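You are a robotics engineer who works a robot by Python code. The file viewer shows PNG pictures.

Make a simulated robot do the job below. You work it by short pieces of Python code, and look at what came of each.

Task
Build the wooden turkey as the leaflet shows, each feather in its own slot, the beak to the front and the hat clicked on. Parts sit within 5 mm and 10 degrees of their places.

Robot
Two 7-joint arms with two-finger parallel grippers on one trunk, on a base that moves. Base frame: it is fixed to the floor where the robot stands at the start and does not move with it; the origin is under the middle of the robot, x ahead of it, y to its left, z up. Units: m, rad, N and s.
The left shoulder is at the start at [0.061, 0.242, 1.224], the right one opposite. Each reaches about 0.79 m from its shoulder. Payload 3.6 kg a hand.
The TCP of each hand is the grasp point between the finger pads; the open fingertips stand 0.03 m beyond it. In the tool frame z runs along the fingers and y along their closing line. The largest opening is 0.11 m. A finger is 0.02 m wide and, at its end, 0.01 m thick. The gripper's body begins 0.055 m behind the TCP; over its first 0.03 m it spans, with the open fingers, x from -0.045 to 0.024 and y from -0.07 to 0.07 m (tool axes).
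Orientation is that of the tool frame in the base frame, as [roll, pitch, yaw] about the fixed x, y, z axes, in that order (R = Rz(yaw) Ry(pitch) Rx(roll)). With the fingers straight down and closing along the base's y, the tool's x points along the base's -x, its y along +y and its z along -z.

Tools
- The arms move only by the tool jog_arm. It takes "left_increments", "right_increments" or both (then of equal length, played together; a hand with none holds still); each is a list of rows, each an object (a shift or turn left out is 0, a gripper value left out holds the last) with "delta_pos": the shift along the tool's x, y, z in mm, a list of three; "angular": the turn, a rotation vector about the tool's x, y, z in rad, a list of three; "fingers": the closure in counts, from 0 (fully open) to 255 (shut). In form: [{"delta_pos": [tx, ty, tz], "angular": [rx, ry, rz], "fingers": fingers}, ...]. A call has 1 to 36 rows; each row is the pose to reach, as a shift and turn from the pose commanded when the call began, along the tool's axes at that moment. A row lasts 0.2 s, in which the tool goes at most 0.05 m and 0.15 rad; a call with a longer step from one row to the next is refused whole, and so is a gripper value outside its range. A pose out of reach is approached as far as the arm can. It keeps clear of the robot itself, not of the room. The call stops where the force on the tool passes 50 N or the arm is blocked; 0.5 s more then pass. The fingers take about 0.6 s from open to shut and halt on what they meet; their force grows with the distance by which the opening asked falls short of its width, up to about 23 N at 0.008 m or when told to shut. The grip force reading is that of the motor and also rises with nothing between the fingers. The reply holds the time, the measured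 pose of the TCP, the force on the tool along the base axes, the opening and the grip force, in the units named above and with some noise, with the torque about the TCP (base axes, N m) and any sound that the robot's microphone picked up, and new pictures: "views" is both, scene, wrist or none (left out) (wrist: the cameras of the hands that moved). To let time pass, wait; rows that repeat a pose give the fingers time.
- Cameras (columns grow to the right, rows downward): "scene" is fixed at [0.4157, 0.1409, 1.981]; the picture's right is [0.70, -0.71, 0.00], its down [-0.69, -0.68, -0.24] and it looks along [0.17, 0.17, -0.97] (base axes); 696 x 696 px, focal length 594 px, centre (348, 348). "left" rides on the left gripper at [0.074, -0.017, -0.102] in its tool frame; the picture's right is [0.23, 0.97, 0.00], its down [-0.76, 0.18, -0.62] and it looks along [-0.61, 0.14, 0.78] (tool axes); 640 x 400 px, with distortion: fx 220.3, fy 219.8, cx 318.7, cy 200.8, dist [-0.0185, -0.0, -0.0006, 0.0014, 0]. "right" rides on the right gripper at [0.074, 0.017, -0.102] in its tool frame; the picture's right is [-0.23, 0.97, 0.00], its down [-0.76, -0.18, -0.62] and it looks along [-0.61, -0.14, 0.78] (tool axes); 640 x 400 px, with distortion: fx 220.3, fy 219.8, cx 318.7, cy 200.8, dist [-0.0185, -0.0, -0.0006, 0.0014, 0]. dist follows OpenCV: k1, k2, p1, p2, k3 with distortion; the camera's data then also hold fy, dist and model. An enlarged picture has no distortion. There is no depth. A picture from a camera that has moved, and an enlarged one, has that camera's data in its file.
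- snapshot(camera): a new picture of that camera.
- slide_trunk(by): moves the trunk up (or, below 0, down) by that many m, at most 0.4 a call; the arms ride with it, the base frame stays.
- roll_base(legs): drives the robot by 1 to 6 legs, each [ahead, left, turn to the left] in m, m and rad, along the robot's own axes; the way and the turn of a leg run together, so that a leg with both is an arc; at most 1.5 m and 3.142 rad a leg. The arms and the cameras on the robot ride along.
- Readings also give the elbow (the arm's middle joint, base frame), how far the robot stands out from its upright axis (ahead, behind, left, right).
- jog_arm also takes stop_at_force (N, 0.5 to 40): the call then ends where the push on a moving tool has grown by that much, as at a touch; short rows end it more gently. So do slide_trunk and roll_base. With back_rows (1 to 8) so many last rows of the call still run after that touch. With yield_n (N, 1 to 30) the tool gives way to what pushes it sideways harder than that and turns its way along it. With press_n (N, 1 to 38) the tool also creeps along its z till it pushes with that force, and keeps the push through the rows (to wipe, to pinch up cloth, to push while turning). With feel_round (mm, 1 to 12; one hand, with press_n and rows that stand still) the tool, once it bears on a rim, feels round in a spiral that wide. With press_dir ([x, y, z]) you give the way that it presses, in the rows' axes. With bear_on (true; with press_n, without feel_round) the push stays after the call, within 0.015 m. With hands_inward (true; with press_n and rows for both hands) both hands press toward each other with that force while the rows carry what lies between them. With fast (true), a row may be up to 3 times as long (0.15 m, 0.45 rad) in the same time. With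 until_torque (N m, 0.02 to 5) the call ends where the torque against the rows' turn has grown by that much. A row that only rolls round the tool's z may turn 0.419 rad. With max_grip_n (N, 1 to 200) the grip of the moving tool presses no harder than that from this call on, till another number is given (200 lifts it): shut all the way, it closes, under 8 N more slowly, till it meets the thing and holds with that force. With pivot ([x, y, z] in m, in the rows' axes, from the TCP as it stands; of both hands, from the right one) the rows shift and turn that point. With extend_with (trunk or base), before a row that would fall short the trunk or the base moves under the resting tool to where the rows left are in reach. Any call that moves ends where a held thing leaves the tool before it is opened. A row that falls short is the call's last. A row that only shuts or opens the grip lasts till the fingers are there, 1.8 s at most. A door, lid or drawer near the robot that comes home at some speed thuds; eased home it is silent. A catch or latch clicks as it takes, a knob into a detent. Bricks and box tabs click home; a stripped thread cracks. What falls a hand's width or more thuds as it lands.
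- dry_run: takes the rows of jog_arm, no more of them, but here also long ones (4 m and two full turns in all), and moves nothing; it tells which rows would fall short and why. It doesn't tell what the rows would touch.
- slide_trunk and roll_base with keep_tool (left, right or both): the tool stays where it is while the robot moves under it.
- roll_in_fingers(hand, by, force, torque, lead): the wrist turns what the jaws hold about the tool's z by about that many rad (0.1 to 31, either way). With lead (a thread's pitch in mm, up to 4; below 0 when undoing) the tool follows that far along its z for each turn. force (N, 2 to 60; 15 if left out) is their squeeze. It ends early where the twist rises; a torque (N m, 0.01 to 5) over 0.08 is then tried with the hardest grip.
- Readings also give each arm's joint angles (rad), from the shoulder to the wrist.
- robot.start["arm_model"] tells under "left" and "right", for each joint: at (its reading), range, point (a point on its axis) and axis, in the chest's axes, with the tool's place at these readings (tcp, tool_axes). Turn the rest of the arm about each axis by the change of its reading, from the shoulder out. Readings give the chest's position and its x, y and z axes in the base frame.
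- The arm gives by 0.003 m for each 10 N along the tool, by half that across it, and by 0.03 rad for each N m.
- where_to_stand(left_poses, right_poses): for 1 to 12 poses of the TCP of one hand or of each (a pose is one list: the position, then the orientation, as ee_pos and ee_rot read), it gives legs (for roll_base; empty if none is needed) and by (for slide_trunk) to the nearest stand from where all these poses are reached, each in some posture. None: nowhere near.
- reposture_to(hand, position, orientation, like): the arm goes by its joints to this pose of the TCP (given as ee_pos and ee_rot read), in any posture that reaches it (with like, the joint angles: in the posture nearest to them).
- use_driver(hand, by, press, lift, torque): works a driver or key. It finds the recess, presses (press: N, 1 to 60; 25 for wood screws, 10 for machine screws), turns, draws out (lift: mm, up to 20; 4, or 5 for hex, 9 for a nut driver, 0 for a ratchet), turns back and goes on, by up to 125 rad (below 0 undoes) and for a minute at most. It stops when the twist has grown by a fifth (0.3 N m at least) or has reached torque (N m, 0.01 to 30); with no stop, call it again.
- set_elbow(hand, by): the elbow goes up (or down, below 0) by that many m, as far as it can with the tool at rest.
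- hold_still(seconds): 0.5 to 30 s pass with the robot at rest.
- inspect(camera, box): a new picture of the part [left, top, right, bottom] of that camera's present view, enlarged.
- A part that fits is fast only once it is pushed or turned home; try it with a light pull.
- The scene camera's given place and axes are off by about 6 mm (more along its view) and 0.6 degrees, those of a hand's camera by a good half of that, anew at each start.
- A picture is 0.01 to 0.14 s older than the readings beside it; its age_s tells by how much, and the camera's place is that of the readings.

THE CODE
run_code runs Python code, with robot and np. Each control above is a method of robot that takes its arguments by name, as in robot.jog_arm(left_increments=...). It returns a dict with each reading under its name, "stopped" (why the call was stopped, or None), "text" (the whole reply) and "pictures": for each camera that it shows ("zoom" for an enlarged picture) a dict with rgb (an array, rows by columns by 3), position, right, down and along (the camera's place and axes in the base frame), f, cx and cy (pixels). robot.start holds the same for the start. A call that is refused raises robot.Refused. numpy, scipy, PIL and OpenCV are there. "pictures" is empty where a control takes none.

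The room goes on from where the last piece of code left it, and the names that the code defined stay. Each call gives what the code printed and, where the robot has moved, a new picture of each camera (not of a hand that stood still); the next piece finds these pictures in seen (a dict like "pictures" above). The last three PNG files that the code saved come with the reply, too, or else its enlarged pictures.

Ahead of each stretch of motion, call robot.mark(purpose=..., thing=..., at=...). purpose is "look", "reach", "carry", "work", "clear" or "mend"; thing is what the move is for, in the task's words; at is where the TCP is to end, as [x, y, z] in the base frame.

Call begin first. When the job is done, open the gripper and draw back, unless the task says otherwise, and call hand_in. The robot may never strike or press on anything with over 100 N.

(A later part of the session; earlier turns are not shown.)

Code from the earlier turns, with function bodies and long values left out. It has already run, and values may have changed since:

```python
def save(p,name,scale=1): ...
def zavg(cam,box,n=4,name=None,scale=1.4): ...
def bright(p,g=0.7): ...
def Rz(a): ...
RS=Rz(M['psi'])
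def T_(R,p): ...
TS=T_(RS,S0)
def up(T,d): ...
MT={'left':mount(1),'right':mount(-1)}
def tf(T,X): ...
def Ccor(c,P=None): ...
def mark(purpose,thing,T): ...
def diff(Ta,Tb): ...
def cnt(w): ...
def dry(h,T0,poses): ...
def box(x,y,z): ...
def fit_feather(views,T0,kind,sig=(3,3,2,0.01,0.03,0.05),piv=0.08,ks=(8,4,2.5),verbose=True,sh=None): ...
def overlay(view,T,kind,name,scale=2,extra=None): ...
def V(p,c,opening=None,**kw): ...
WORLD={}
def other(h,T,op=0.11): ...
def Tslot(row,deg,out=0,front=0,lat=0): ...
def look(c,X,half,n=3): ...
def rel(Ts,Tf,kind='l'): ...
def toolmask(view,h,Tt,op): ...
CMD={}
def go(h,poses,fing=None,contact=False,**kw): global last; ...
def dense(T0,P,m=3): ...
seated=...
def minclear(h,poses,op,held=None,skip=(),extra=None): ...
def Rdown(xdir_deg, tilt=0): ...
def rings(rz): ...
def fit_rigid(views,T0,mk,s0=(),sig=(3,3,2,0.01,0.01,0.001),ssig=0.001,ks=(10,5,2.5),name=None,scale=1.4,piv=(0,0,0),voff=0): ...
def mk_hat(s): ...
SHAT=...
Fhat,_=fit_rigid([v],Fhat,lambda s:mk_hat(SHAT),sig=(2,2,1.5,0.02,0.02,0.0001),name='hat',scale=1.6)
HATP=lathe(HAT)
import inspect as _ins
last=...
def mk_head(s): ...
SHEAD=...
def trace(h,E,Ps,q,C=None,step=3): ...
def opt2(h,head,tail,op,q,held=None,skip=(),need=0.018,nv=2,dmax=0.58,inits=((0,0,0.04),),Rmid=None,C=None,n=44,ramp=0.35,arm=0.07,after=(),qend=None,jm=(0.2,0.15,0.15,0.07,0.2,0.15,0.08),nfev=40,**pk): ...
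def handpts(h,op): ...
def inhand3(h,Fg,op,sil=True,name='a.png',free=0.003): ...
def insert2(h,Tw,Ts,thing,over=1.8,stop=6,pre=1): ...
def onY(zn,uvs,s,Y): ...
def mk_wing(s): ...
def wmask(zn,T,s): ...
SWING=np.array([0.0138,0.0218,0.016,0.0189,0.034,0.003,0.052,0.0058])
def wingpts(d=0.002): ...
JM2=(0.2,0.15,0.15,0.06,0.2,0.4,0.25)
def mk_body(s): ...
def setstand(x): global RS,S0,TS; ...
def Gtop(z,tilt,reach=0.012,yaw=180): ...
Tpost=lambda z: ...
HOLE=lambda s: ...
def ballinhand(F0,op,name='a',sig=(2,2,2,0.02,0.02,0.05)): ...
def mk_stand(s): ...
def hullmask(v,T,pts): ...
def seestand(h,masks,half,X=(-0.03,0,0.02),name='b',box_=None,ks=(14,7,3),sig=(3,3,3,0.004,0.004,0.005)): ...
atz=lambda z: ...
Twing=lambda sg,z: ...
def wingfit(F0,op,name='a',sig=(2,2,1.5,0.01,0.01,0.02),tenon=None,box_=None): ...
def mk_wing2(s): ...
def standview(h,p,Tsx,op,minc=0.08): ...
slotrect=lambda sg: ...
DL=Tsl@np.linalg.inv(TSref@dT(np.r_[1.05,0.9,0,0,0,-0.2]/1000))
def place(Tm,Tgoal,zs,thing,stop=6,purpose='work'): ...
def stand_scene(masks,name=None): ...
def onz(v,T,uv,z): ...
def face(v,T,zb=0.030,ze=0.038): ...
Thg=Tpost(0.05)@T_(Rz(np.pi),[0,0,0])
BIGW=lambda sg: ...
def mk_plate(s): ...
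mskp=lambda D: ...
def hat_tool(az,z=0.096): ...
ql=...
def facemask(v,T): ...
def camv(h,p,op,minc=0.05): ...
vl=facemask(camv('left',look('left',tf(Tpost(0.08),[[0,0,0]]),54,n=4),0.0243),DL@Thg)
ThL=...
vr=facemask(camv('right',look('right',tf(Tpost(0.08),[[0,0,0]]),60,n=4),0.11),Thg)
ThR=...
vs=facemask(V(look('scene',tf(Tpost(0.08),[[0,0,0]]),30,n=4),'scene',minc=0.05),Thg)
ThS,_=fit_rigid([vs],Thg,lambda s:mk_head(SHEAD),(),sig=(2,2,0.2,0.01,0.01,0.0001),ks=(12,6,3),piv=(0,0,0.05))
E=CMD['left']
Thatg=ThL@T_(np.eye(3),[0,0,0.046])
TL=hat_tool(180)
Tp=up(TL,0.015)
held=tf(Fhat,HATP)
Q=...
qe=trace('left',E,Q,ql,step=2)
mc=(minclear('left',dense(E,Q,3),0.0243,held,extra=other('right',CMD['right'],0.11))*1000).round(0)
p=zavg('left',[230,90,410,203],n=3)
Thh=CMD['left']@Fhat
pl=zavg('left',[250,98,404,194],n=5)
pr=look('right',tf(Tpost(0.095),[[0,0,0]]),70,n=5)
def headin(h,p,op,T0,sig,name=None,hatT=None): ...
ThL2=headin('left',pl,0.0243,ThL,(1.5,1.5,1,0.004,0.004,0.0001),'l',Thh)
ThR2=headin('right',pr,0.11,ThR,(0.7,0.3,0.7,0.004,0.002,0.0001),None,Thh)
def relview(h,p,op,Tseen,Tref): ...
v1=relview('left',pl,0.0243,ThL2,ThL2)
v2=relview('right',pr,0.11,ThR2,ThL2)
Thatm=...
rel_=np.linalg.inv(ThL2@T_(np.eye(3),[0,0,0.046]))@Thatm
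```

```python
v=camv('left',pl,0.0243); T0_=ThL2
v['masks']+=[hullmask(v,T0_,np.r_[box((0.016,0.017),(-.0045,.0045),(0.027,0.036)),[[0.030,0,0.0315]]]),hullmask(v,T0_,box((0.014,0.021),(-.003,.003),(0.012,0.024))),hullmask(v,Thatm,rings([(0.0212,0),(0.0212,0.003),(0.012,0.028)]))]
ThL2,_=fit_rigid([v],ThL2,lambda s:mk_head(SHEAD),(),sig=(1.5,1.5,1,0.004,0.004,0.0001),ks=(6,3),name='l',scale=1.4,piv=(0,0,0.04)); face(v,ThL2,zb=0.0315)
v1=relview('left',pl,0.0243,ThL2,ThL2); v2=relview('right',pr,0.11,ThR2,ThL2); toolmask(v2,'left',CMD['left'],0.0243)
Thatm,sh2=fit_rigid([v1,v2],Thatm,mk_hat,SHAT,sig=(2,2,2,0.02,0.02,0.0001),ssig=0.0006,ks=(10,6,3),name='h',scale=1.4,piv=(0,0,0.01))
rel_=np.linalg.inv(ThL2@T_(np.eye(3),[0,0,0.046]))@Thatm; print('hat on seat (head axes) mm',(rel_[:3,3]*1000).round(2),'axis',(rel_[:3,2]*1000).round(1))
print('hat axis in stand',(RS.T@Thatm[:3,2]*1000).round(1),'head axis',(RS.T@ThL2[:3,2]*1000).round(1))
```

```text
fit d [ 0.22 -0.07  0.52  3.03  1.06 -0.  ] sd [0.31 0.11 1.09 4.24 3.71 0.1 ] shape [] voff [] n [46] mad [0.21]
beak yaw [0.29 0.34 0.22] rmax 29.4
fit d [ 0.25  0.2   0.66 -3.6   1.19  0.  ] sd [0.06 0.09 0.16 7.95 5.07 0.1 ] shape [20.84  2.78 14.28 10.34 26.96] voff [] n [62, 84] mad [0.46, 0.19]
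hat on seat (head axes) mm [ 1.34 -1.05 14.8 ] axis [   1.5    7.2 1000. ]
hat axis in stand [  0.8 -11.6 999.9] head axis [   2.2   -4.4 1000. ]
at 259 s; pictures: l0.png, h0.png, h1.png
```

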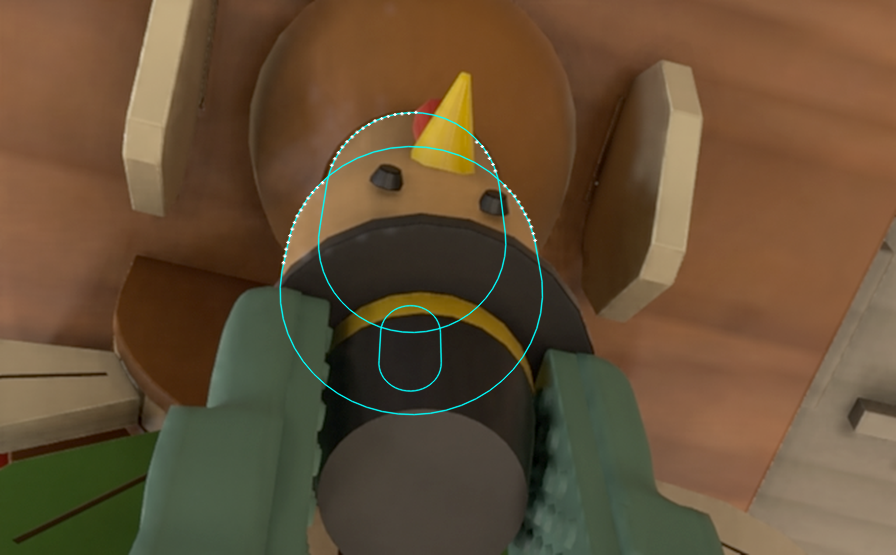

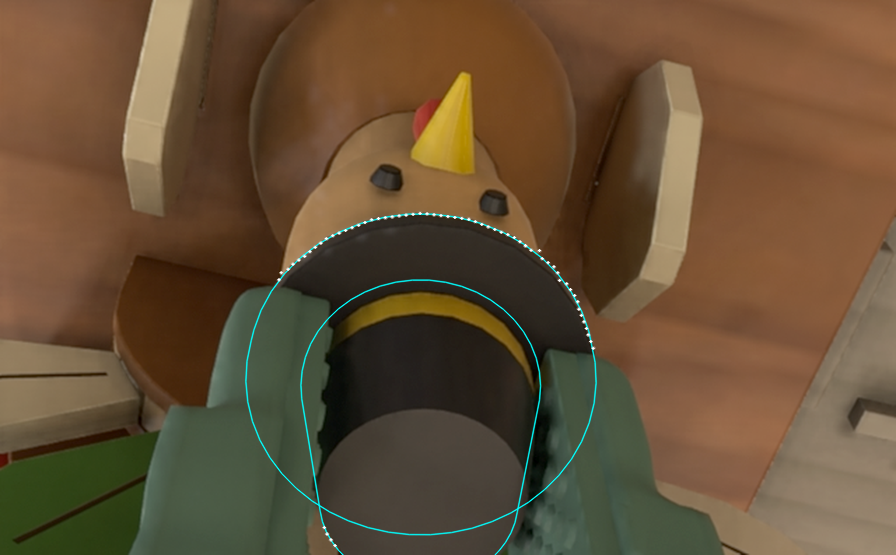

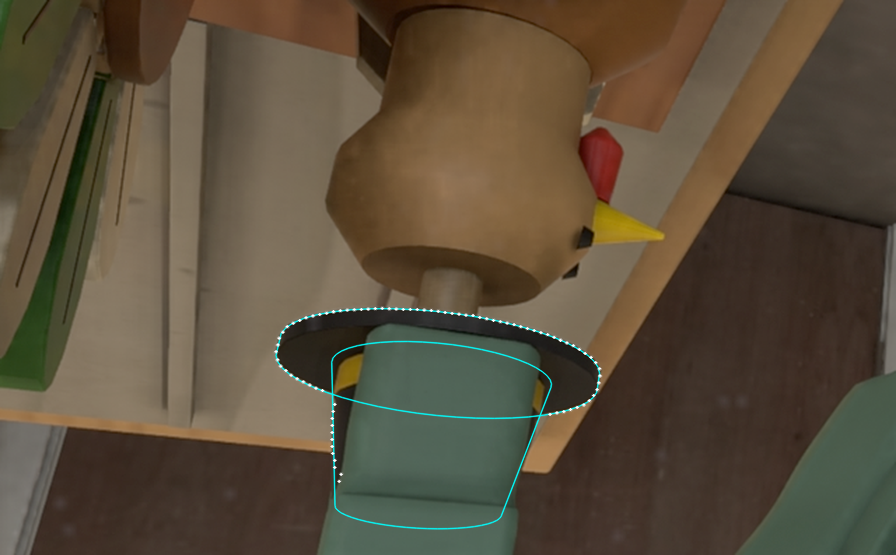

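```python
E=CMD['left']; seat=ThL2@T_(np.eye(3),[0,0,0.046]); dxy=seat[:3,:3]@np.array([-0.00133,0.0011,-0.0147])
TL=T_(np.eye(3),dxy)@E; print('shift (stand axes)',(RS.T@dxy*1000).round(2))
P=[up(TL,z) for z in (0.013,0.0112,0.0085,0.005)]
mark('work','hat',TL); r=go('left',P,contact=True,stop_at_force=6); print(r['text'])
def hatnow(name=None,n=4):
    pr=look('right',tf(Tpost(0.09),[[0,0,0]]),70,n=n); Tg_=CMD['left']@np.linalg.inv(E0)@Thatm
    Tr=headin('right',pr,0.11,ThR2,(0.7,0.3,2.5,0.004,0.01,0.0001),None,Tg_)
    v2=relview('right',pr,0.11,ThR2,ThL2); toolmask(v2,'left',CMD['left'],last['left_opening']); v2['use']=[0]
    Tm,_=fit_rigid([v2],Tg_,lambda s:mk_hat(SHAT),(),sig=(1,1,4,0.01,0.02,0.0001),ks=(16,7,3),name=name,scale=1.4)
    print('head moved',diff(ThR2,Tr)[:3],'hat over seat',((np.linalg.inv(seat)@Tm)[:3,3]*1000).round(2)); save(pr,'a.png',1.5)
E0=E.copy(); hatnow()
```

```text
shift (stand axes) [  1.3   -1.03 -14.71]
t 259.9 stop None pos [0.4927, 0.2668, 1.0439] F [-0.2, -0.3, -0.4] Tq [-0.02, -0.01, 0.01] open 0.0243 grip 23.3 q [1.908, -0.157, -1.834, 1.286, 2.36, -1.609, 1.374]
    ["left joints allow a turn about the tool's z of: [5.061, -1.92]"]
   F tool [ 0.3 -0.2  0.4]
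   reading - estimate: ee [ 0.1  1.6  0.2 -1.8  1.1 -2. ] cam [-1.4 -0.9 -0.1 -1.3 -0.9 -3.1] fk [ 1.1  0.3 -0.6 -1.9  0.2 -2.7]
time: 259.9
left_ee_pos: [0.4927, 0.2668, 1.0439]
left_ee_rot: [-3.132, -0.001, -2.839]
left_contact_force: [-0.2, -0.3, -0.4]
left_torque: [-0.02, -0.01, 0.01]
left_opening: 0.0243
left_grip_force: 23.3
left_joint angles: [1.908, -0.157, -1.834, 1.286, 2.36, -1.609, 1.374]
left_elbow: [0.2438, 0.4013, 1.2887]
right_ee_pos: [0.4854, 0.0515, 1.0829]
right_ee_rot: [3.137, 0.554, -0.312]
right_contact_force: [-0.1, -0.8, 0.0]
right_torque: [0.0, -0.02, 0.01]
right_opening: 0.11
right_grip_force: 0.0
right_joint angles: [1.049, 1.419, -0.829, 2.347, 2.648, -1.789, -0.579]
right_elbow: [0.5834, -0.2623, 1.2029]
left joints allow a turn about the tool's z of: [5.061, -1.92]
trunk travel left (down, up): [-0.343, 0.421]
robot x, y, heading: [0.108, 0.0325, 0.783]
stands out: [0.493, 0.285, 0.303, 0.617]
chest position: [0.1343, 0.0611, 1.2295]
chest axes: [[0.7011, 0.7041, -0.1123], [-0.7086, 0.7056, 0.0002], [0.0794, 0.0794, 0.9937]]
fit d [-0.1  -0.03  0.07 -0.57 -2.05 -0.  ] sd [0.09 0.29 0.2  4.06 3.84 0.1 ] shape [] voff [] n [68] mad [0.22]
fit d [-0.34 -0.65 -0.48 -6.42 -2.22  0.  ] sd [0.35 0.84 0.38 5.71 5.35 0.1 ] shape [] voff [] n [75] mad [0.6]
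head moved [-0.  -0.1  0.1] hat over seat [-0.52 -0.47  4.63]
at 260 s; pictures: scene, left, a.png
```

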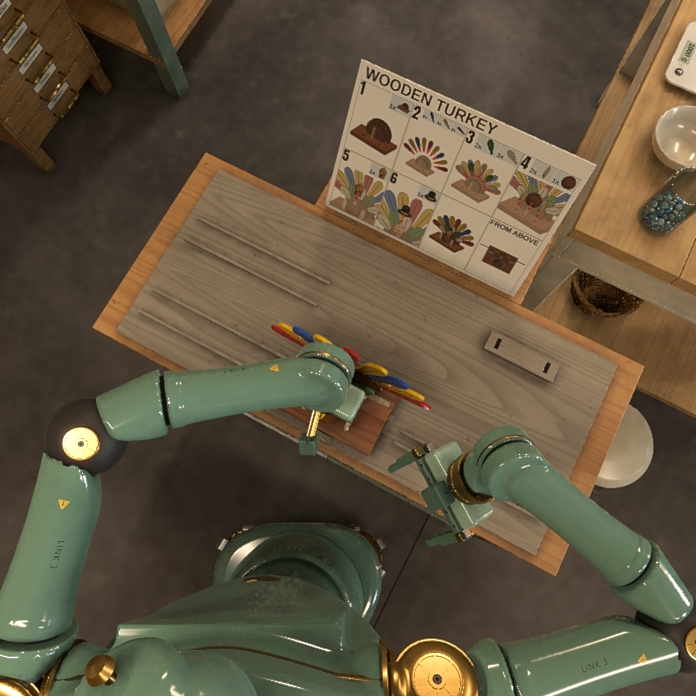

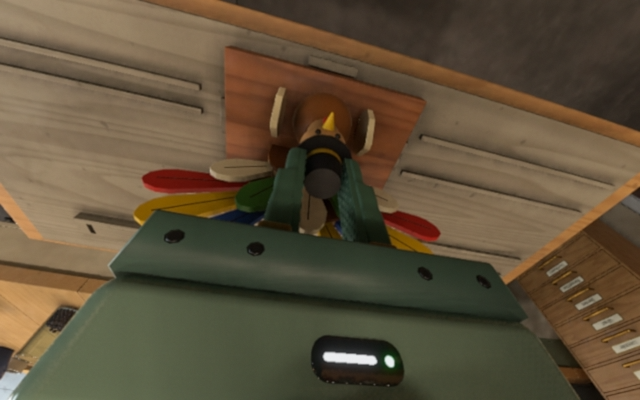

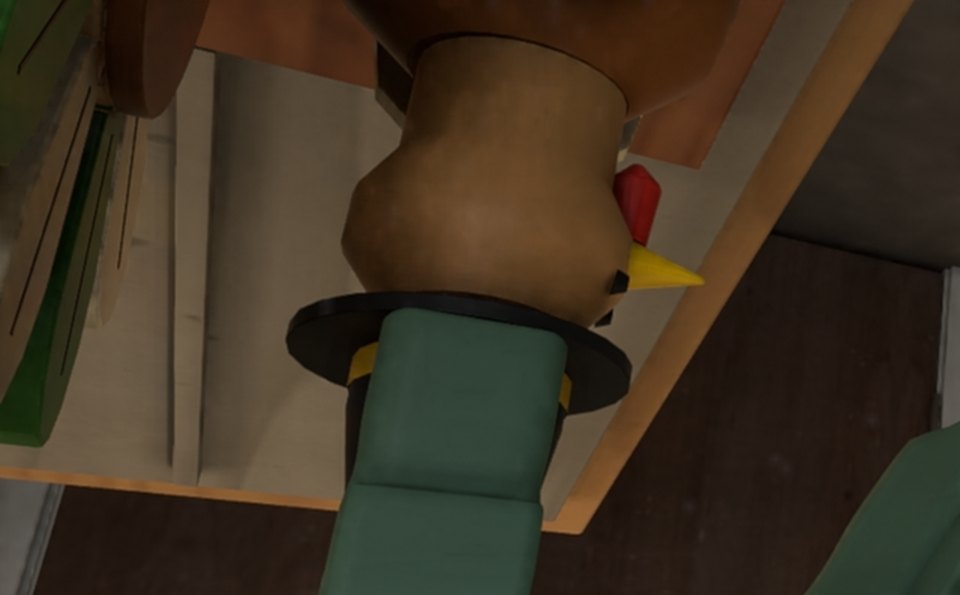

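```python
P=[up(TL,z) for z in (0.003,0.001,-0.001,-0.003,-0.0045)]
mark('work','hat',TL); r=go('left',P,contact=True,stop_at_force=20); print([l for l in r['text'].split('\n') if not l.startswith(('left_','right_','chest','trunk','robot','stands'))])
hatnow()
```

```text
t 261.3 stop None pos [0.4927, 0.2648, 1.0385] F [0.5, -1.0, 10.1] Tq [0.05, 0.03, 0.03] open 0.0243 grip 23.1 q [1.897, -0.159, -1.84, 1.283, 2.346, -1.6, 1.372]
    ["left joints allow a turn about the tool's z of: [4.887, -2.094]", 'heard: snap']
   F tool [ -0.2  -1.2 -10.1]
   reading - estimate: ee [ 0.7 -0.3 -3.8 -2.8  0.1 -2. ] cam [-1.4  1.2 -4.  -2.7 -3.1 -3. ] fk [ 0.9  0.7 -4.9 -3.5 -2.1 -4.3]
['time: 261.3', "left joints allow a turn about the tool's z of: [4.887, -2.094]", 'heard: snap']
fit d [-0.82  0.05 -0.28  0.17 -2.07 -0.  ] sd [0.1  0.31 0.22 3.94 4.04 0.1 ] shape [] voff [] n [63] mad [0.17]
fit d [-0.68 -0.63  4.01  1.4  -5.32  0.  ] sd [0.33 0.81 0.38 5.4  5.32 0.1 ] shape [] voff [] n [53] mad [0.19]
head moved [-0.7  0.1 -0.3] hat over seat [-0.85 -0.26 -0.38]
at 261 s; pictures: scene, left, a.png
```

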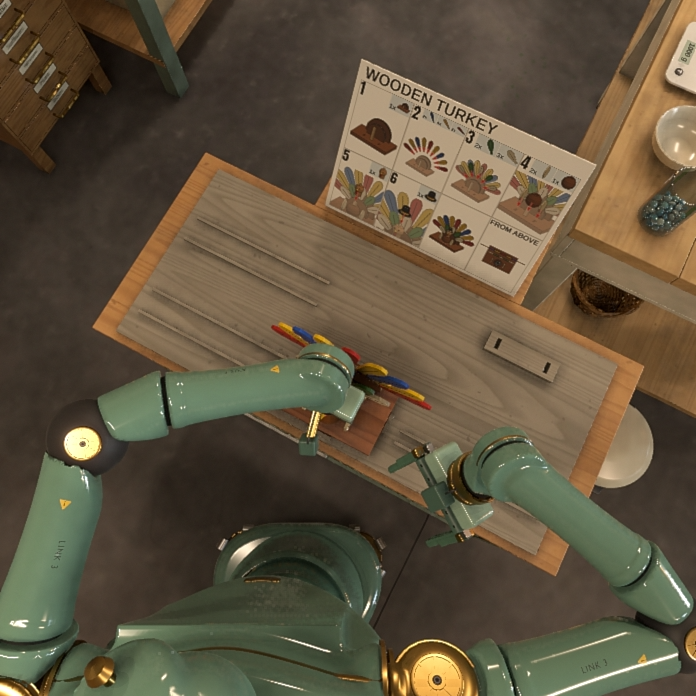

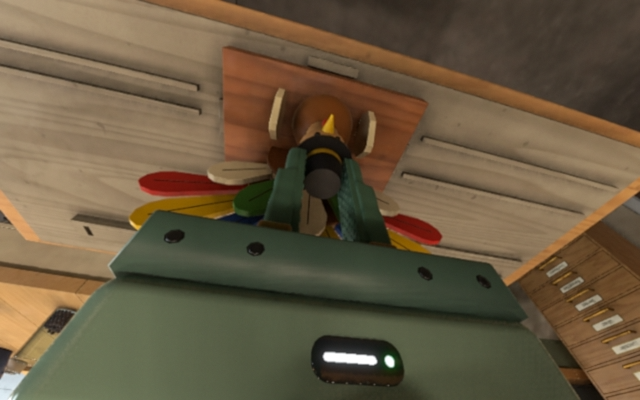

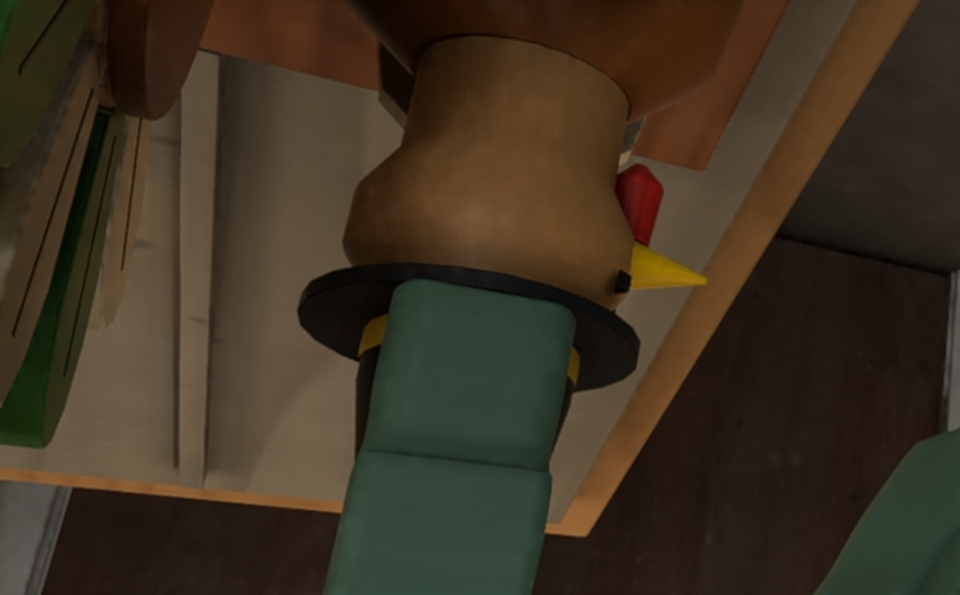

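```python
P=[up(TL,z) for z in (-0.0005,0.003)]
mark('work','hat',P[-1]); r=go('left',P,contact=True); print([l for l in r['text'].split('\n') if 'heard' in l])
hatnow()
```

```text
t 262.0 stop None pos [0.4912, 0.2656, 1.0429] F [-0.8, -0.5, -0.6] Tq [0.02, 0.01, 0.0] open 0.0243 grip 23.3 q [1.904, -0.155, -1.834, 1.29, 2.353, -1.604, 1.375]
    ["left joints allow a turn about the tool's z of: [5.061, -1.92]"]
   F tool [ 0.9 -0.2  0.6]
   reading - estimate: ee [ 1.9  0.9 -0.8 -1.8  1.1 -2. ] cam [-0.8  0.9 -0.7 -1.1 -0.7 -3.7] fk [ 1.4  0.2 -0.8 -0.1 -1.4 -2.9]
[]
fit d [-0.06  0.01  2.76 -0.1  -1.22 -0.  ] sd [0.09 0.29 0.2  3.92 3.77 0.1 ] shape [] voff [] n [64] mad [0.1]
fit d [ 0.03 -0.54 -0.34  2.57 -5.17  0.  ] sd [0.31 0.76 0.35 4.57 4.75 0.1 ] shape [] voff [] n [76] mad [0.19]
head moved [-0.   0.   2.8] hat over seat [-0.14 -0.49  2.77]
at 262 s; pictures: scene, left, a.png
```

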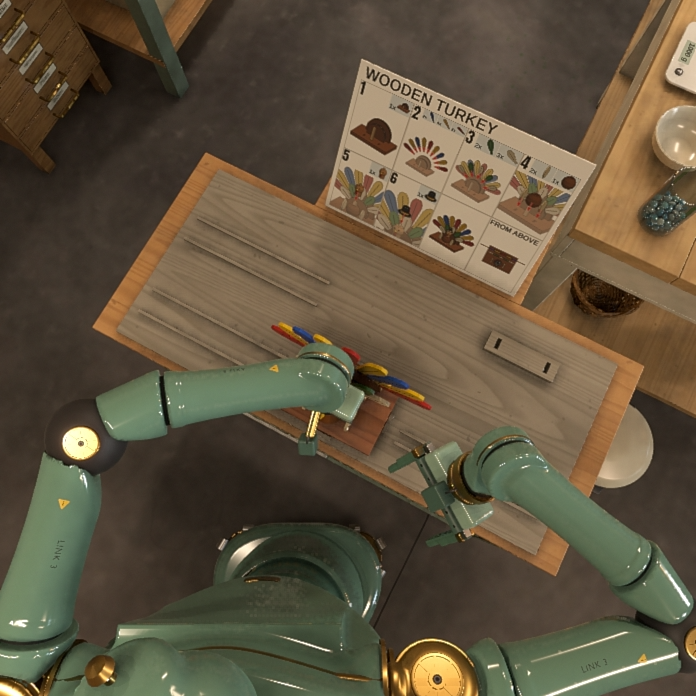

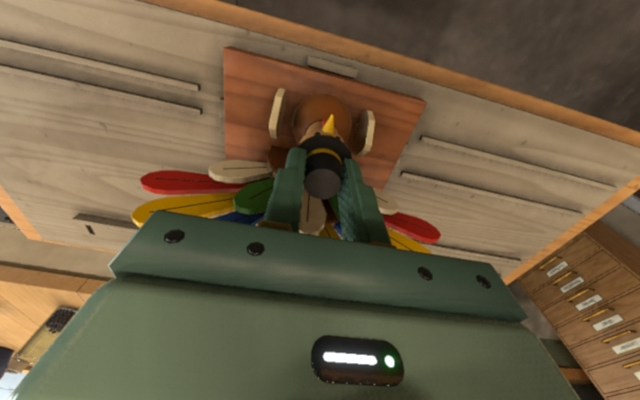

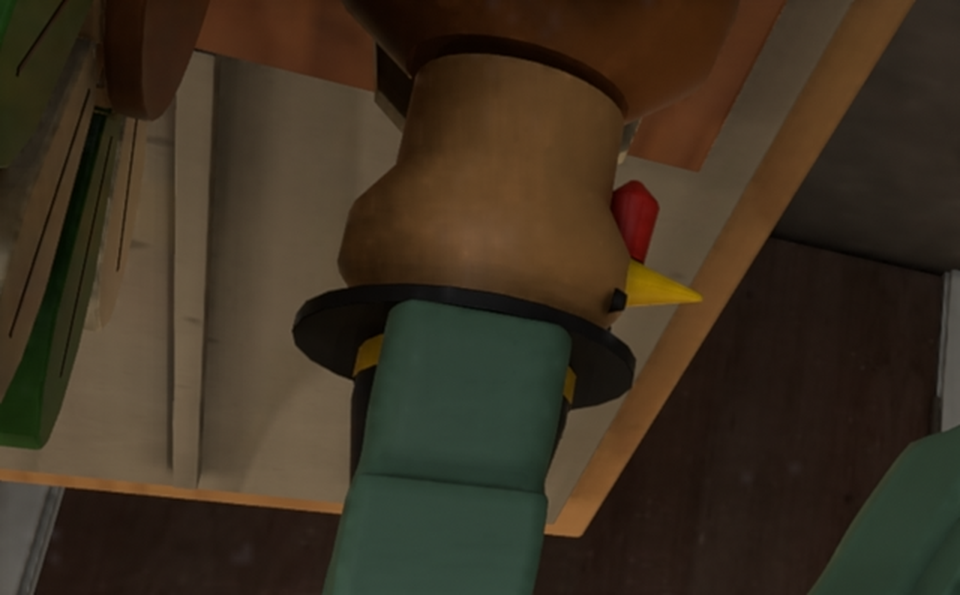

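```python
P=[up(TL,z) for z in (0.001,-0.001)]
mark('work','hat',P[-1]); r=go('left',P,contact=True,stop_at_force=6); print([l for l in r['text'].split('\n') if 'heard' in l])
hatnow()
E=CMD['left']; ql=np.array(last['left_joint angles']); WORLD['inhat']=tf(seat,HATP)
Tout=T_(Rdown(165,22),tf(TS,[[-0.10,0.16,0.21]])[0])
Q=opt2('left',[up(E,0.003),up(E,0.022),up(E,0.042)],[Tout],0.05,ql,need=0.025,nv=2,n=80,arm=0.088,jm=JM2,ramp=0.3,inits=([(0,0,0.01),(0,0,0.01)],))
Q=[E,up(E,0.003)]+Q
qe=trace('left',E,Q,ql,step=2); print((minclear('left',dense(E,Q,3),0.05)*1000).round(0)); print((minclear('left',dense(E,Q,3),0.11)*1000).round(0)); dry('left',E,Q)
```

```text
t 262.7 stop None pos [0.4928, 0.2643, 1.0393] F [0.7, 1.1, 0.8] Tq [0.04, -0.04, 0.01] open 0.0243 grip 23.2 q [1.899, -0.155, -1.838, 1.292, 2.346, -1.599, 1.375]
    ["left joints allow a turn about the tool's z of: [4.887, -1.92]"]
   F tool [-1.   0.8 -0.8]
   reading - estimate: ee [ 0.7 -0.8 -1.1 -1.8  0.1 -2. ] cam [-0.9  0.4 -1.2 -1.6 -2.6 -3.7] fk [ 1.8  0.6 -1.7 -1.7 -1.1 -2.9]
[]
fit d [ 0.31  0.04 -0.21  0.29 -1.43  0.  ] sd [0.09 0.3  0.22 3.97 3.74 0.1 ] shape [] voff [] n [64] mad [0.18]
fit d [ 0.3  -0.06  0.78  2.18 -5.41  0.  ] sd [0.28 0.66 0.32 4.39 4.77 0.1 ] shape [] voff [] n [75] mad [0.16]
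head moved [ 0.4  0.1 -0.2] hat over seat [ 0.27 -0.1  -0.12]
opt 10.5 rows 5.5 L 0.214 turn 0.47 wrist 0.369..0.517 short 0.0001 arm 0.155 margins [0.97 0.24 0.73 0.49 0.44 1.2  1.63] qend [ 1.98  0.59 -1.68  2.02  1.99 -1.45  1.12]
rows 10 err 0.0000 margin [0.97 0.24 0.73 0.49 0.45 1.21 1.63] arm axis to fan 0.156 max step 0.20
   [-0.029  0.     0.127] [ 1.89 -0.16 -1.84  1.28  2.34 -1.6   1.37] elbow [-0.23  0.21  0.37] fan 0.156
   [-0.029  0.     0.144] [ 1.92 -0.16 -1.82  1.28  2.38 -1.63  1.37] elbow [-0.23  0.21  0.38] fan 0.171
   [-0.045  0.043  0.179] [ 1.99  0.04 -1.77  1.51  2.31 -1.58  1.33] elbow [-0.26  0.26  0.41] fan 0.222
   [-0.075  0.113  0.198] [ 2.    0.36 -1.72  1.83  2.11 -1.49  1.23] elbow [-0.31  0.34  0.41] fan 0.280
   [-0.096  0.153  0.208] [ 1.98  0.56 -1.69  2.    2.   -1.45  1.14] elbow [-0.36  0.38  0.4 ] fan 0.322
   [-0.1   0.16  0.21] [ 1.98  0.59 -1.68  2.02  1.99 -1.44  1.12] elbow [-0.37  0.39  0.39] fan 0.330
[ 5.  5.  5.  5.  5.  6.  9. 13. 14. 13. 14. 20. 22. 25. 30. 30. 30. 30. 30. 30. 30. 30. 30. 30. 30. 30. 30. 30. 30. 30.]
[28. 28. 28. 28. 28. 28. 30. 30. 30. 30. 30. 30. 30. 30. 30. 30. 30. 30. 30. 30. 30. 30. 30. 30. 30. 30. 30. 30. 30. 30.]
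dry 10 every row is in reach
at 263 s; pictures: scene, a.png
```

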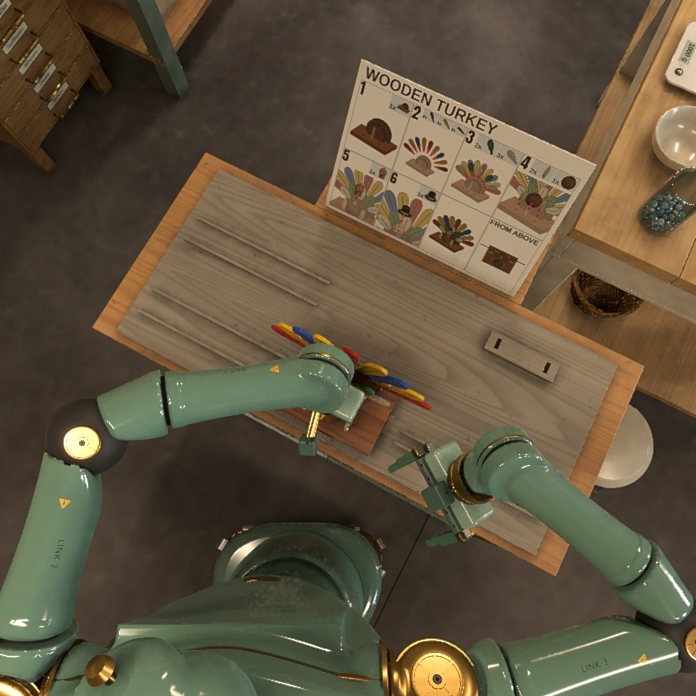

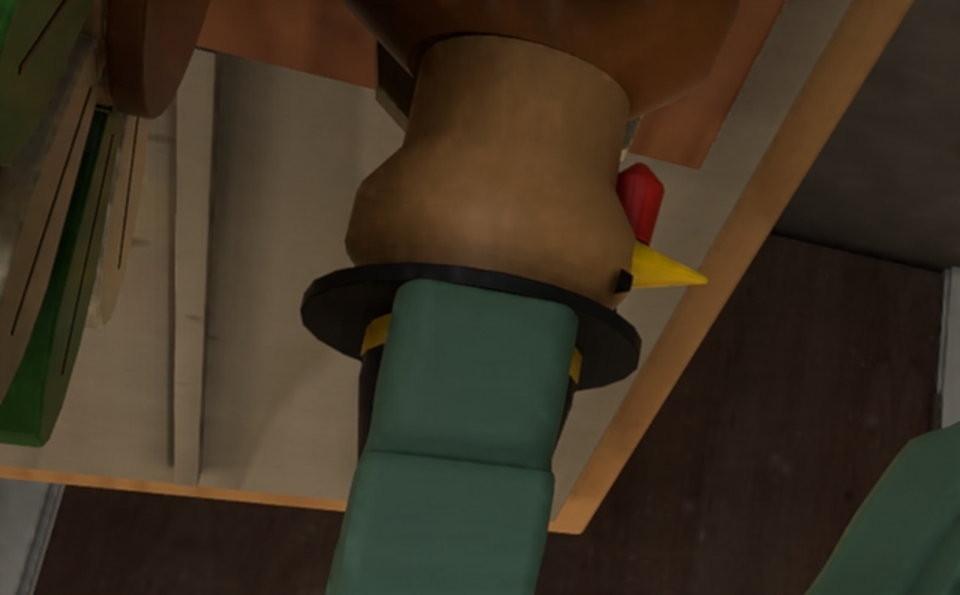

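```python
mark('clear','hat',Q[-1]); r=go('left',Q,{0:cnt(0.056),5:0}); print([l for l in r['text'].split('\n') if 'heard' in l])
p=look('scene',tf(TS,[[0,0,0.06]]),95,n=4); save(bright(p),'a.png',1.5)
p=look('left',tf(TS,[[0.01,0,0.07]]),170,n=4); p2=bright(p); p2['rgb']=np.ascontiguousarray(p2['rgb'][::-1,::-1]); save(p2,'b.png',1.8)
p=look('right',tf(Tpost(0.075),[[0,0,0]]),100,n=4); p2=bright(p); p2['rgb']=np.ascontiguousarray(p2['rgb'][::-1,::-1]); save(p2,'c.png',1.5)
```

```text
t 265.2 stop None pos [0.3777, 0.396, 1.1211] F [0.4, 0.4, -0.1] Tq [0.03, -0.01, -0.03] open 0.1098 grip 0.1 q [2.009, 0.597, -1.698, 2.026, 1.995, -1.424, 1.117]
    ["left joints allow a turn about the tool's z of: [4.363, -2.618]"]
   F tool [-0.3  0.4  0.2]
   reading - estimate: ee [ 0.5 -0.9 -0.5  0.9 -3.8 -0.8] cam [-0.2  1.1  1.   1.7 -2.   0. ] fk [ 1.2  0.9 -0.6  0.4 -2.7 -2. ]
[]
at 265 s; pictures: scene, left, a.png, b.png, c.png
```

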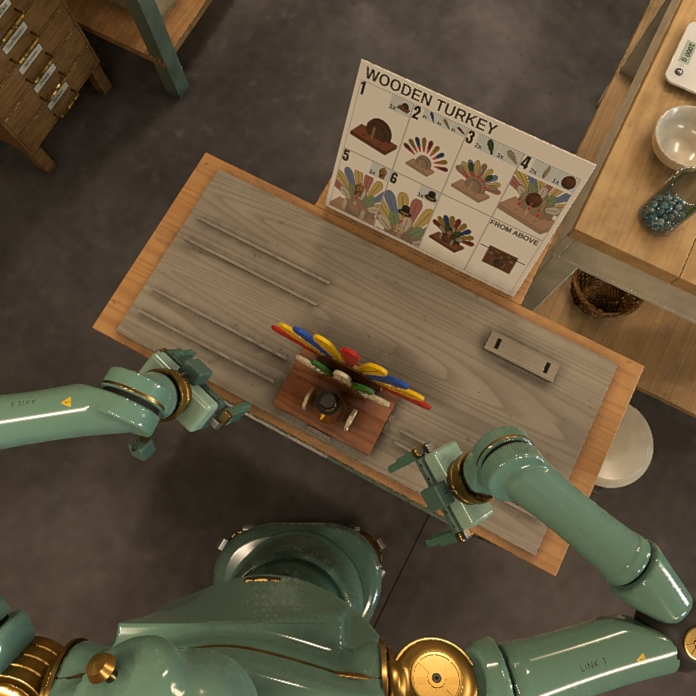

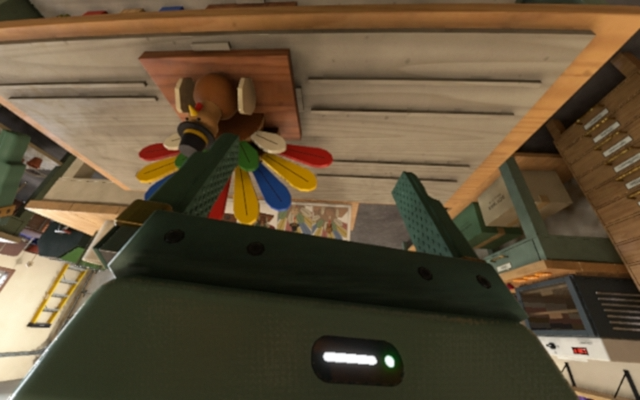

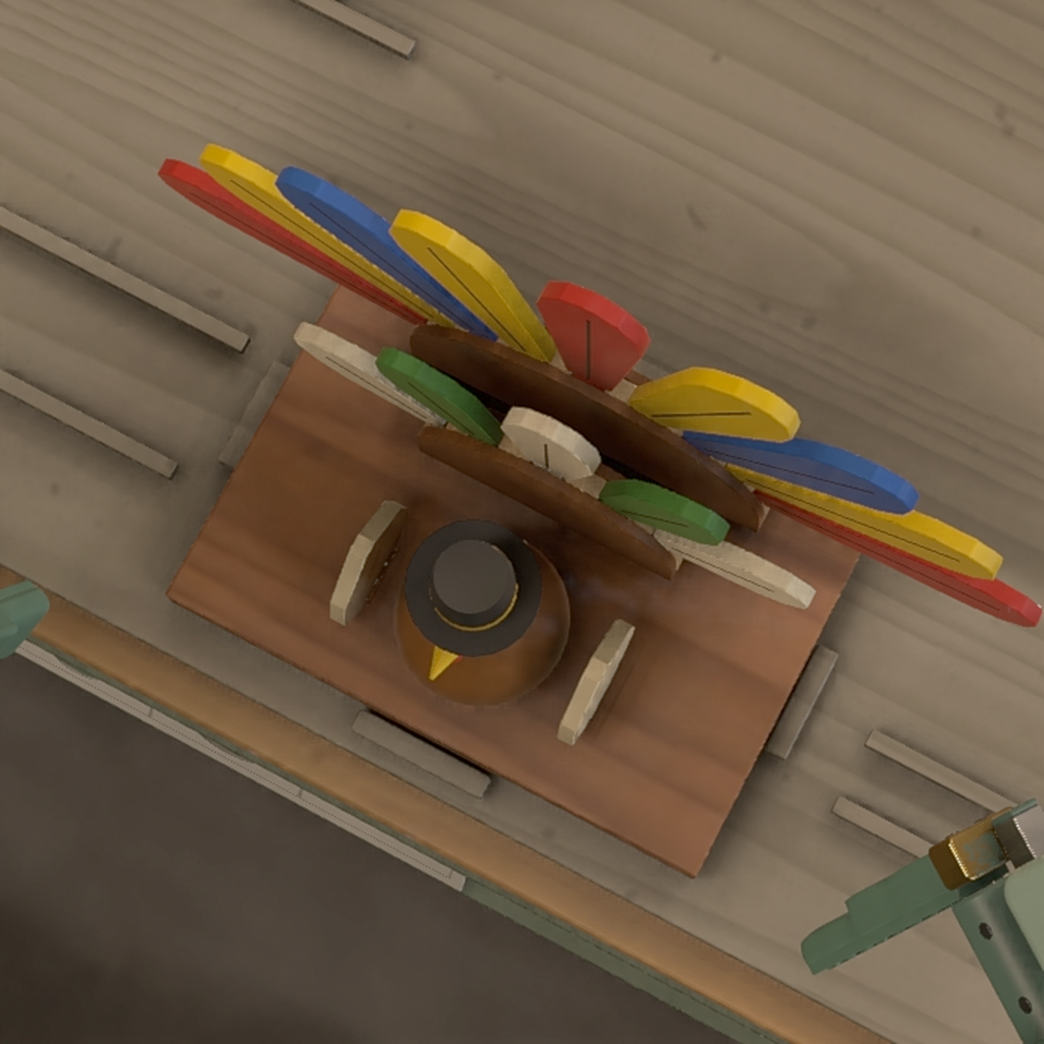

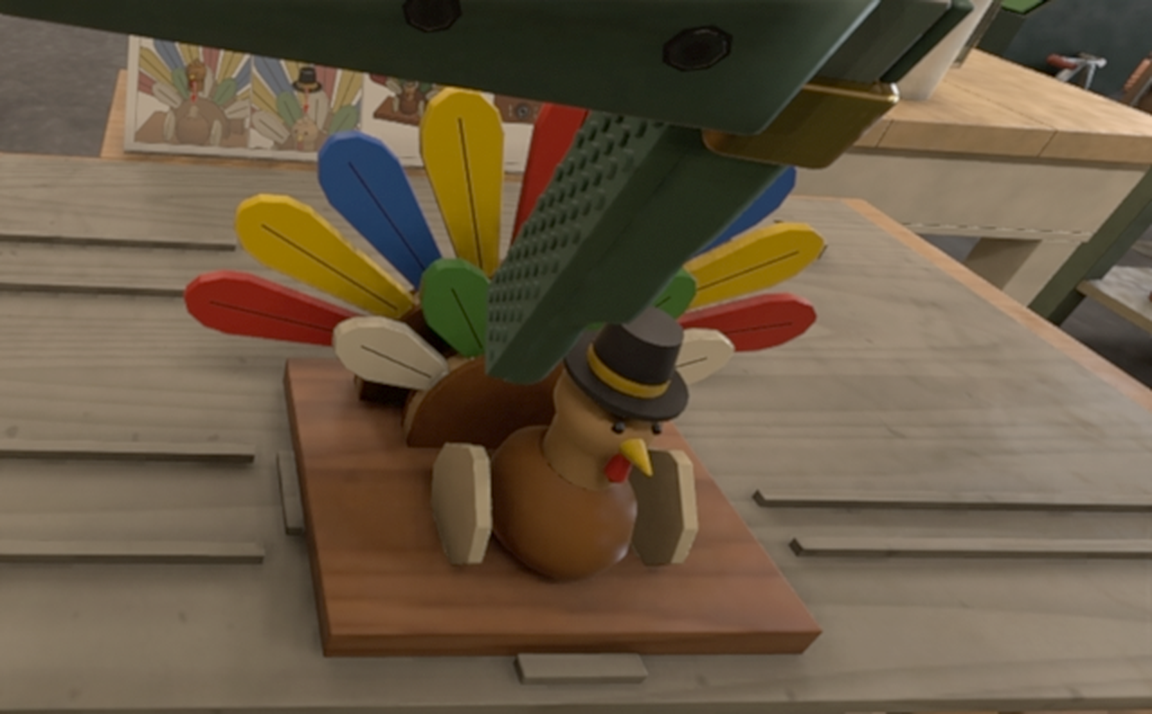

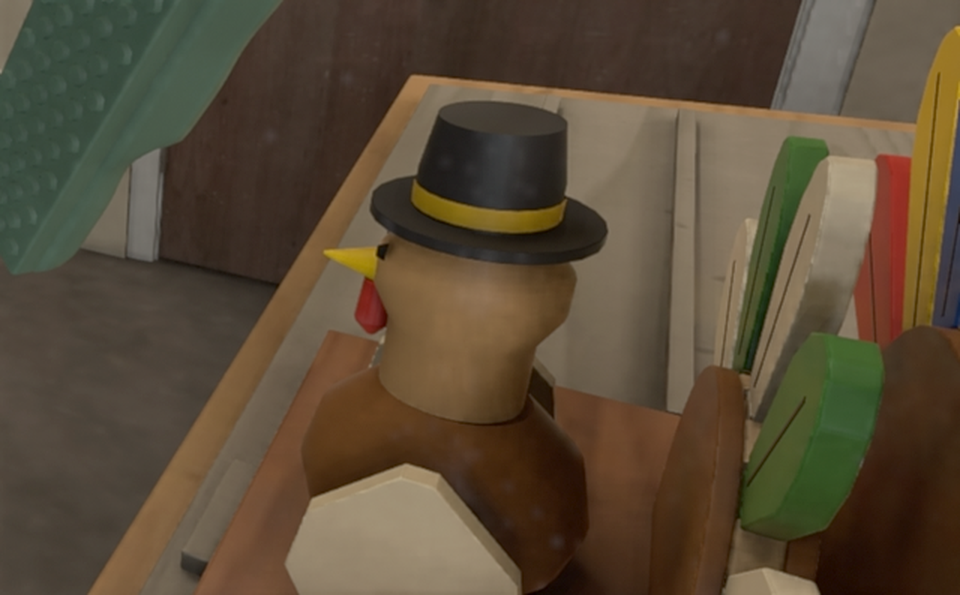

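```python
for deg in (72,54,36,18,0,-18,-36,-54,-72): seated('b',deg)
for deg in (60,30,0,-30,-60): seated('f',deg)
vs=V(look('scene',tf(Tpost(0.06),[[0,0,0]]),36,n=4),'scene',minc=0.05)
vr=relview('right',look('right',tf(Tpost(0.07),[[0,0,0]]),110,n=4),0.11,ThR2,Thg); vl=standview('left',look('left',tf(Tpost(0.05),[[0,0,0]]),70,n=4),DL@TS,0.11,minc=0.05)
for sg in (1,-1):
    T,_=fit_rigid([vs,vl if sg>0 else vr],Twing(sg,0),lambda s:mk_wing(SWING),(),sig=(2,1,2,0.05,0.05,0.05),ks=(8,5,3)); print('wing',sg,diff(Twing(sg,0),T))
Th_=Thg@T_(np.eye(3),[0,0,0.046]); T,_=fit_rigid([vs,vr],Th_,lambda s:mk_hat(SHAT),(),sig=(2,2,2,0.03,0.03,0.0001),ks=(10,5,3),name='h',scale=1.0); print('hat',diff(Th_,T))
face(vs,Thg,zb=0.0315)
```

```text
fit d(mm,mrad) [  23.23    0.06    2.81 -118.36  -54.37 -675.78] sd [ 3.33  0.32  0.16  3.23  6.13 50.21] n [148] mad [0.77]
b 72 tenon(out,lat,front) [8.61 6.08 2.1 ] rot [-116.3  -57.7 -615.9]
fit d(mm,mrad) [ 0.13  0.01  0.05  2.57 17.99  9.4 ] sd [ 0.78  0.3   0.11  3.21  4.41 23.84] n [102] mad [0.05]
b 54 tenon(out,lat,front) [-15.92  -0.54   0.2 ] rot [ 2.  18.1 69.4]
fit d(mm,mrad) [ 0.17  0.04  0.14 -2.9  -0.83  4.65] sd [ 0.94  0.3   0.12  2.76  2.93 13.53] n [104] mad [0.1]
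b 36 tenon(out,lat,front) [-15.89  -0.47   0.13] rot [-2.9 -0.9 64.7]
fit d(mm,mrad) [ 0.17  0.12  0.41 -0.43 -1.45  2.95] sd [0.89 0.34 0.15 2.73 2.41 6.09] n [110] mad [0.11]
b 18 tenon(out,lat,front) [-15.9   -0.38   0.4 ] rot [-0.4 -1.5 63. ]
fit d(mm,mrad) [ 0.63  0.11 -0.05  6.4  -3.51 -0.36] sd [1.18 0.17 0.21 5.05 1.96 2.33] n [77] mad [0.16]
b 0 tenon(out,lat,front) [-15.44   0.11  -0.08] rot [ 6.4 -3.5 -0.4]
fit d(mm,mrad) [-0.11 -0.11  0.39 -1.83 -2.75 -5.72] sd [0.88 0.28 0.2  3.72 2.22 3.73] n [85] mad [0.1]
b -18 tenon(out,lat,front) [-16.17   0.42   0.37] rot [ -1.9  -2.7 -65.7]
fit d(mm,mrad) [ 30.34  -0.38   2.42  24.74 -49.46 247.85] sd [ 1.9   0.88  0.31  3.85  4.09 12.09] n [97] mad [0.53]
b -36 tenon(out,lat,front) [14.35 -3.7   2.  ] rot [ 23.2 -50.1 187.9]
fit d(mm,mrad) [  0.2   -0.04   0.15  -2.64  -0.85 -11.37] sd [ 0.9   0.3   0.11  2.83  3.6  18.45] n [105] mad [0.09]
b -54 tenon(out,lat,front) [-15.85   0.53   0.14] rot [ -2.7  -0.8 -71.4]
fit d(mm,mrad) [  0.05  -0.02   0.14   2.2   -1.55 -10.81] sd [ 0.59  0.3   0.11  3.53  5.54 33.21] n [106] mad [0.09]
b -72 tenon(out,lat,front) [-16.     0.54   0.13] rot [  2.1  -1.6 -70.8]
fit d(mm,mrad) [  6.26   0.06   0.68 -41.59  19.39  18.87] sd [ 2.61  0.32  0.26  6.98  8.72 58.64] n [59] mad [0.63]
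f 60 tenon(out,lat,front) [-9.83 -0.2   0.84] rot [-42.2  18.1  78.9]
fit d(mm,mrad) [  0.27   0.04   0.03 -10.88  -5.45  -1.7 ] sd [ 0.92  0.3   0.12  3.42  3.85 17.17] n [72] mad [0.17]
f 30 tenon(out,lat,front) [-15.82  -0.41  -0.01] rot [-10.7  -5.8  58.3]
fit d(mm,mrad) [-0.02 -0.    1.16 11.24 19.66  7.64] sd [0.98 0.29 0.36 8.65 5.85 8.12] n [46] mad [0.36]
f 0 tenon(out,lat,front) [-16.12  -0.07   1.32] rot [11.2 19.7  7.6]
fit d(mm,mrad) [ 0.32 -0.03 -0.09  9.4  -5.13 -2.29] sd [ 0.96  0.29  0.14  4.33  3.81 11.55] n [62] mad [0.17]
f -30 tenon(out,lat,front) [-15.76   0.45  -0.13] rot [  9.2  -5.4 -62.3]
fit d(mm,mrad) [ -0.05  -0.03   0.31  11.25  -2.38 -12.6 ] sd [ 0.77  0.3   0.13  3.04  4.22 26.68] n [82] mad [0.15]
f -60 tenon(out,lat,front) [-16.13   0.56   0.29] rot [ 11.2  -2.7 -72.6]
fit d [ -0.45   0.06   0.15  -4.41 -21.11  10.65] sd [0.22 0.07 0.16 1.86 9.05 3.21] shape [] voff [] n [109, 86] mad [0.63, 0.81]
wing 1 [ -0.5   0.1   0.1  -4.4 -21.1  10.7]
fit d [-0.18  0.04 -0.83 -2.57 -2.29 -5.39] sd [0.18 0.07 0.15 1.87 7.85 2.9 ] shape [] voff [] n [107, 59] mad [0.62, 0.27]
wing -1 [-0.2  0.  -0.8 -2.6 -2.3 -5.4]
fit d [  0.55  -0.25  -0.75  12.34 -18.63   0.  ] sd [0.04 0.04 0.15 9.03 8.12 0.1 ] shape [] voff [] n [152, 79] mad [0.42, 0.77]
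hat [  0.6  -0.2  -0.8  12.3 -18.6   0. ]
beak yaw [0.3  0.32 0.21] rmax 29.8
at 265 s; pictures: h0.png, h1.png
```

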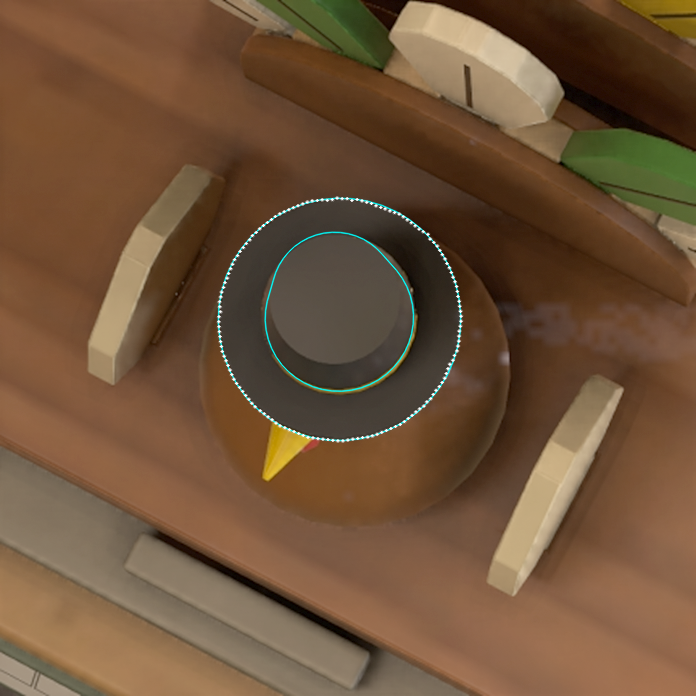

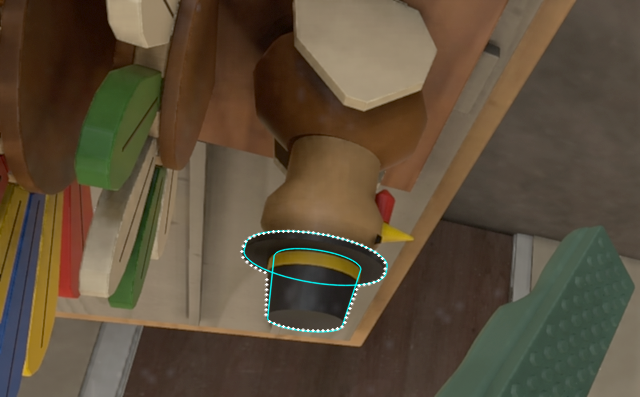

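```python
def chk(row,deg,h,half,name):
    kind='l' if row=='b' else 's'; Ts=Tslot(row,deg); Xc=tf(Ts,[[0.05 if kind=='l' else 0.03,0,0]])
    T0=Ts@T_(np.eye(3),[-.008,0,0])@T_(Rz(0.065*np.sign(deg)),[0,0,0])@T_(np.eye(3),[.008,0,0])
    p=look(h,Xc,half,n=4)
    v=standview('left',p,DL@TS,0.11,minc=0.05) if h=='left' else relview('right',p,0.11,ThR2,Thg)
    v.update(sel=lambda X:X[:,0]>0.015,parts=(0,))
    T=fit_feather([v],T0,kind,sig=(3,1,0.3,0.01,0.01,0.05),piv=-0.008,ks=(12,6,2.5)); print(row,deg,h,rel(Ts,T,kind)); overlay(v,T,kind,name,1.3)
chk('b',72,'left',60,'a.png'); chk('f',60,'left',54,'b.png'); chk('b',-36,'left',54,'c.png')
```

```text
fit d(mm,mrad) [ 0.    1.27  0.04 -1.15  0.92 -0.49] sd [0.26 0.35 0.31 8.17 9.31 9.08] n [77] mad [0.06]
b 72 left tenon(out,lat,front) [-16.13   0.75   0.05] rot [-1.2  0.9 64.5]
fit d(mm,mrad) [-0.42  0.42  0.   -5.03  3.    3.3 ] sd [0.42 0.3  0.28 6.48 8.99 9.92] n [66] mad [0.12]
f 60 left tenon(out,lat,front) [-16.53  -0.17   0.03] rot [-5.1  2.8 68.3]
fit d(mm,mrad) [0. 0. 0. 0. 0. 0.] sd [ 3.   1.   0.3 10.  10.  50. ] n [0] mad [None]
b -36 left tenon(out,lat,front) [-16.05   0.52  -0.  ] rot [ -0.  -0. -65.]
at 265 s; pictures: a.png, b.png, c.png
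```

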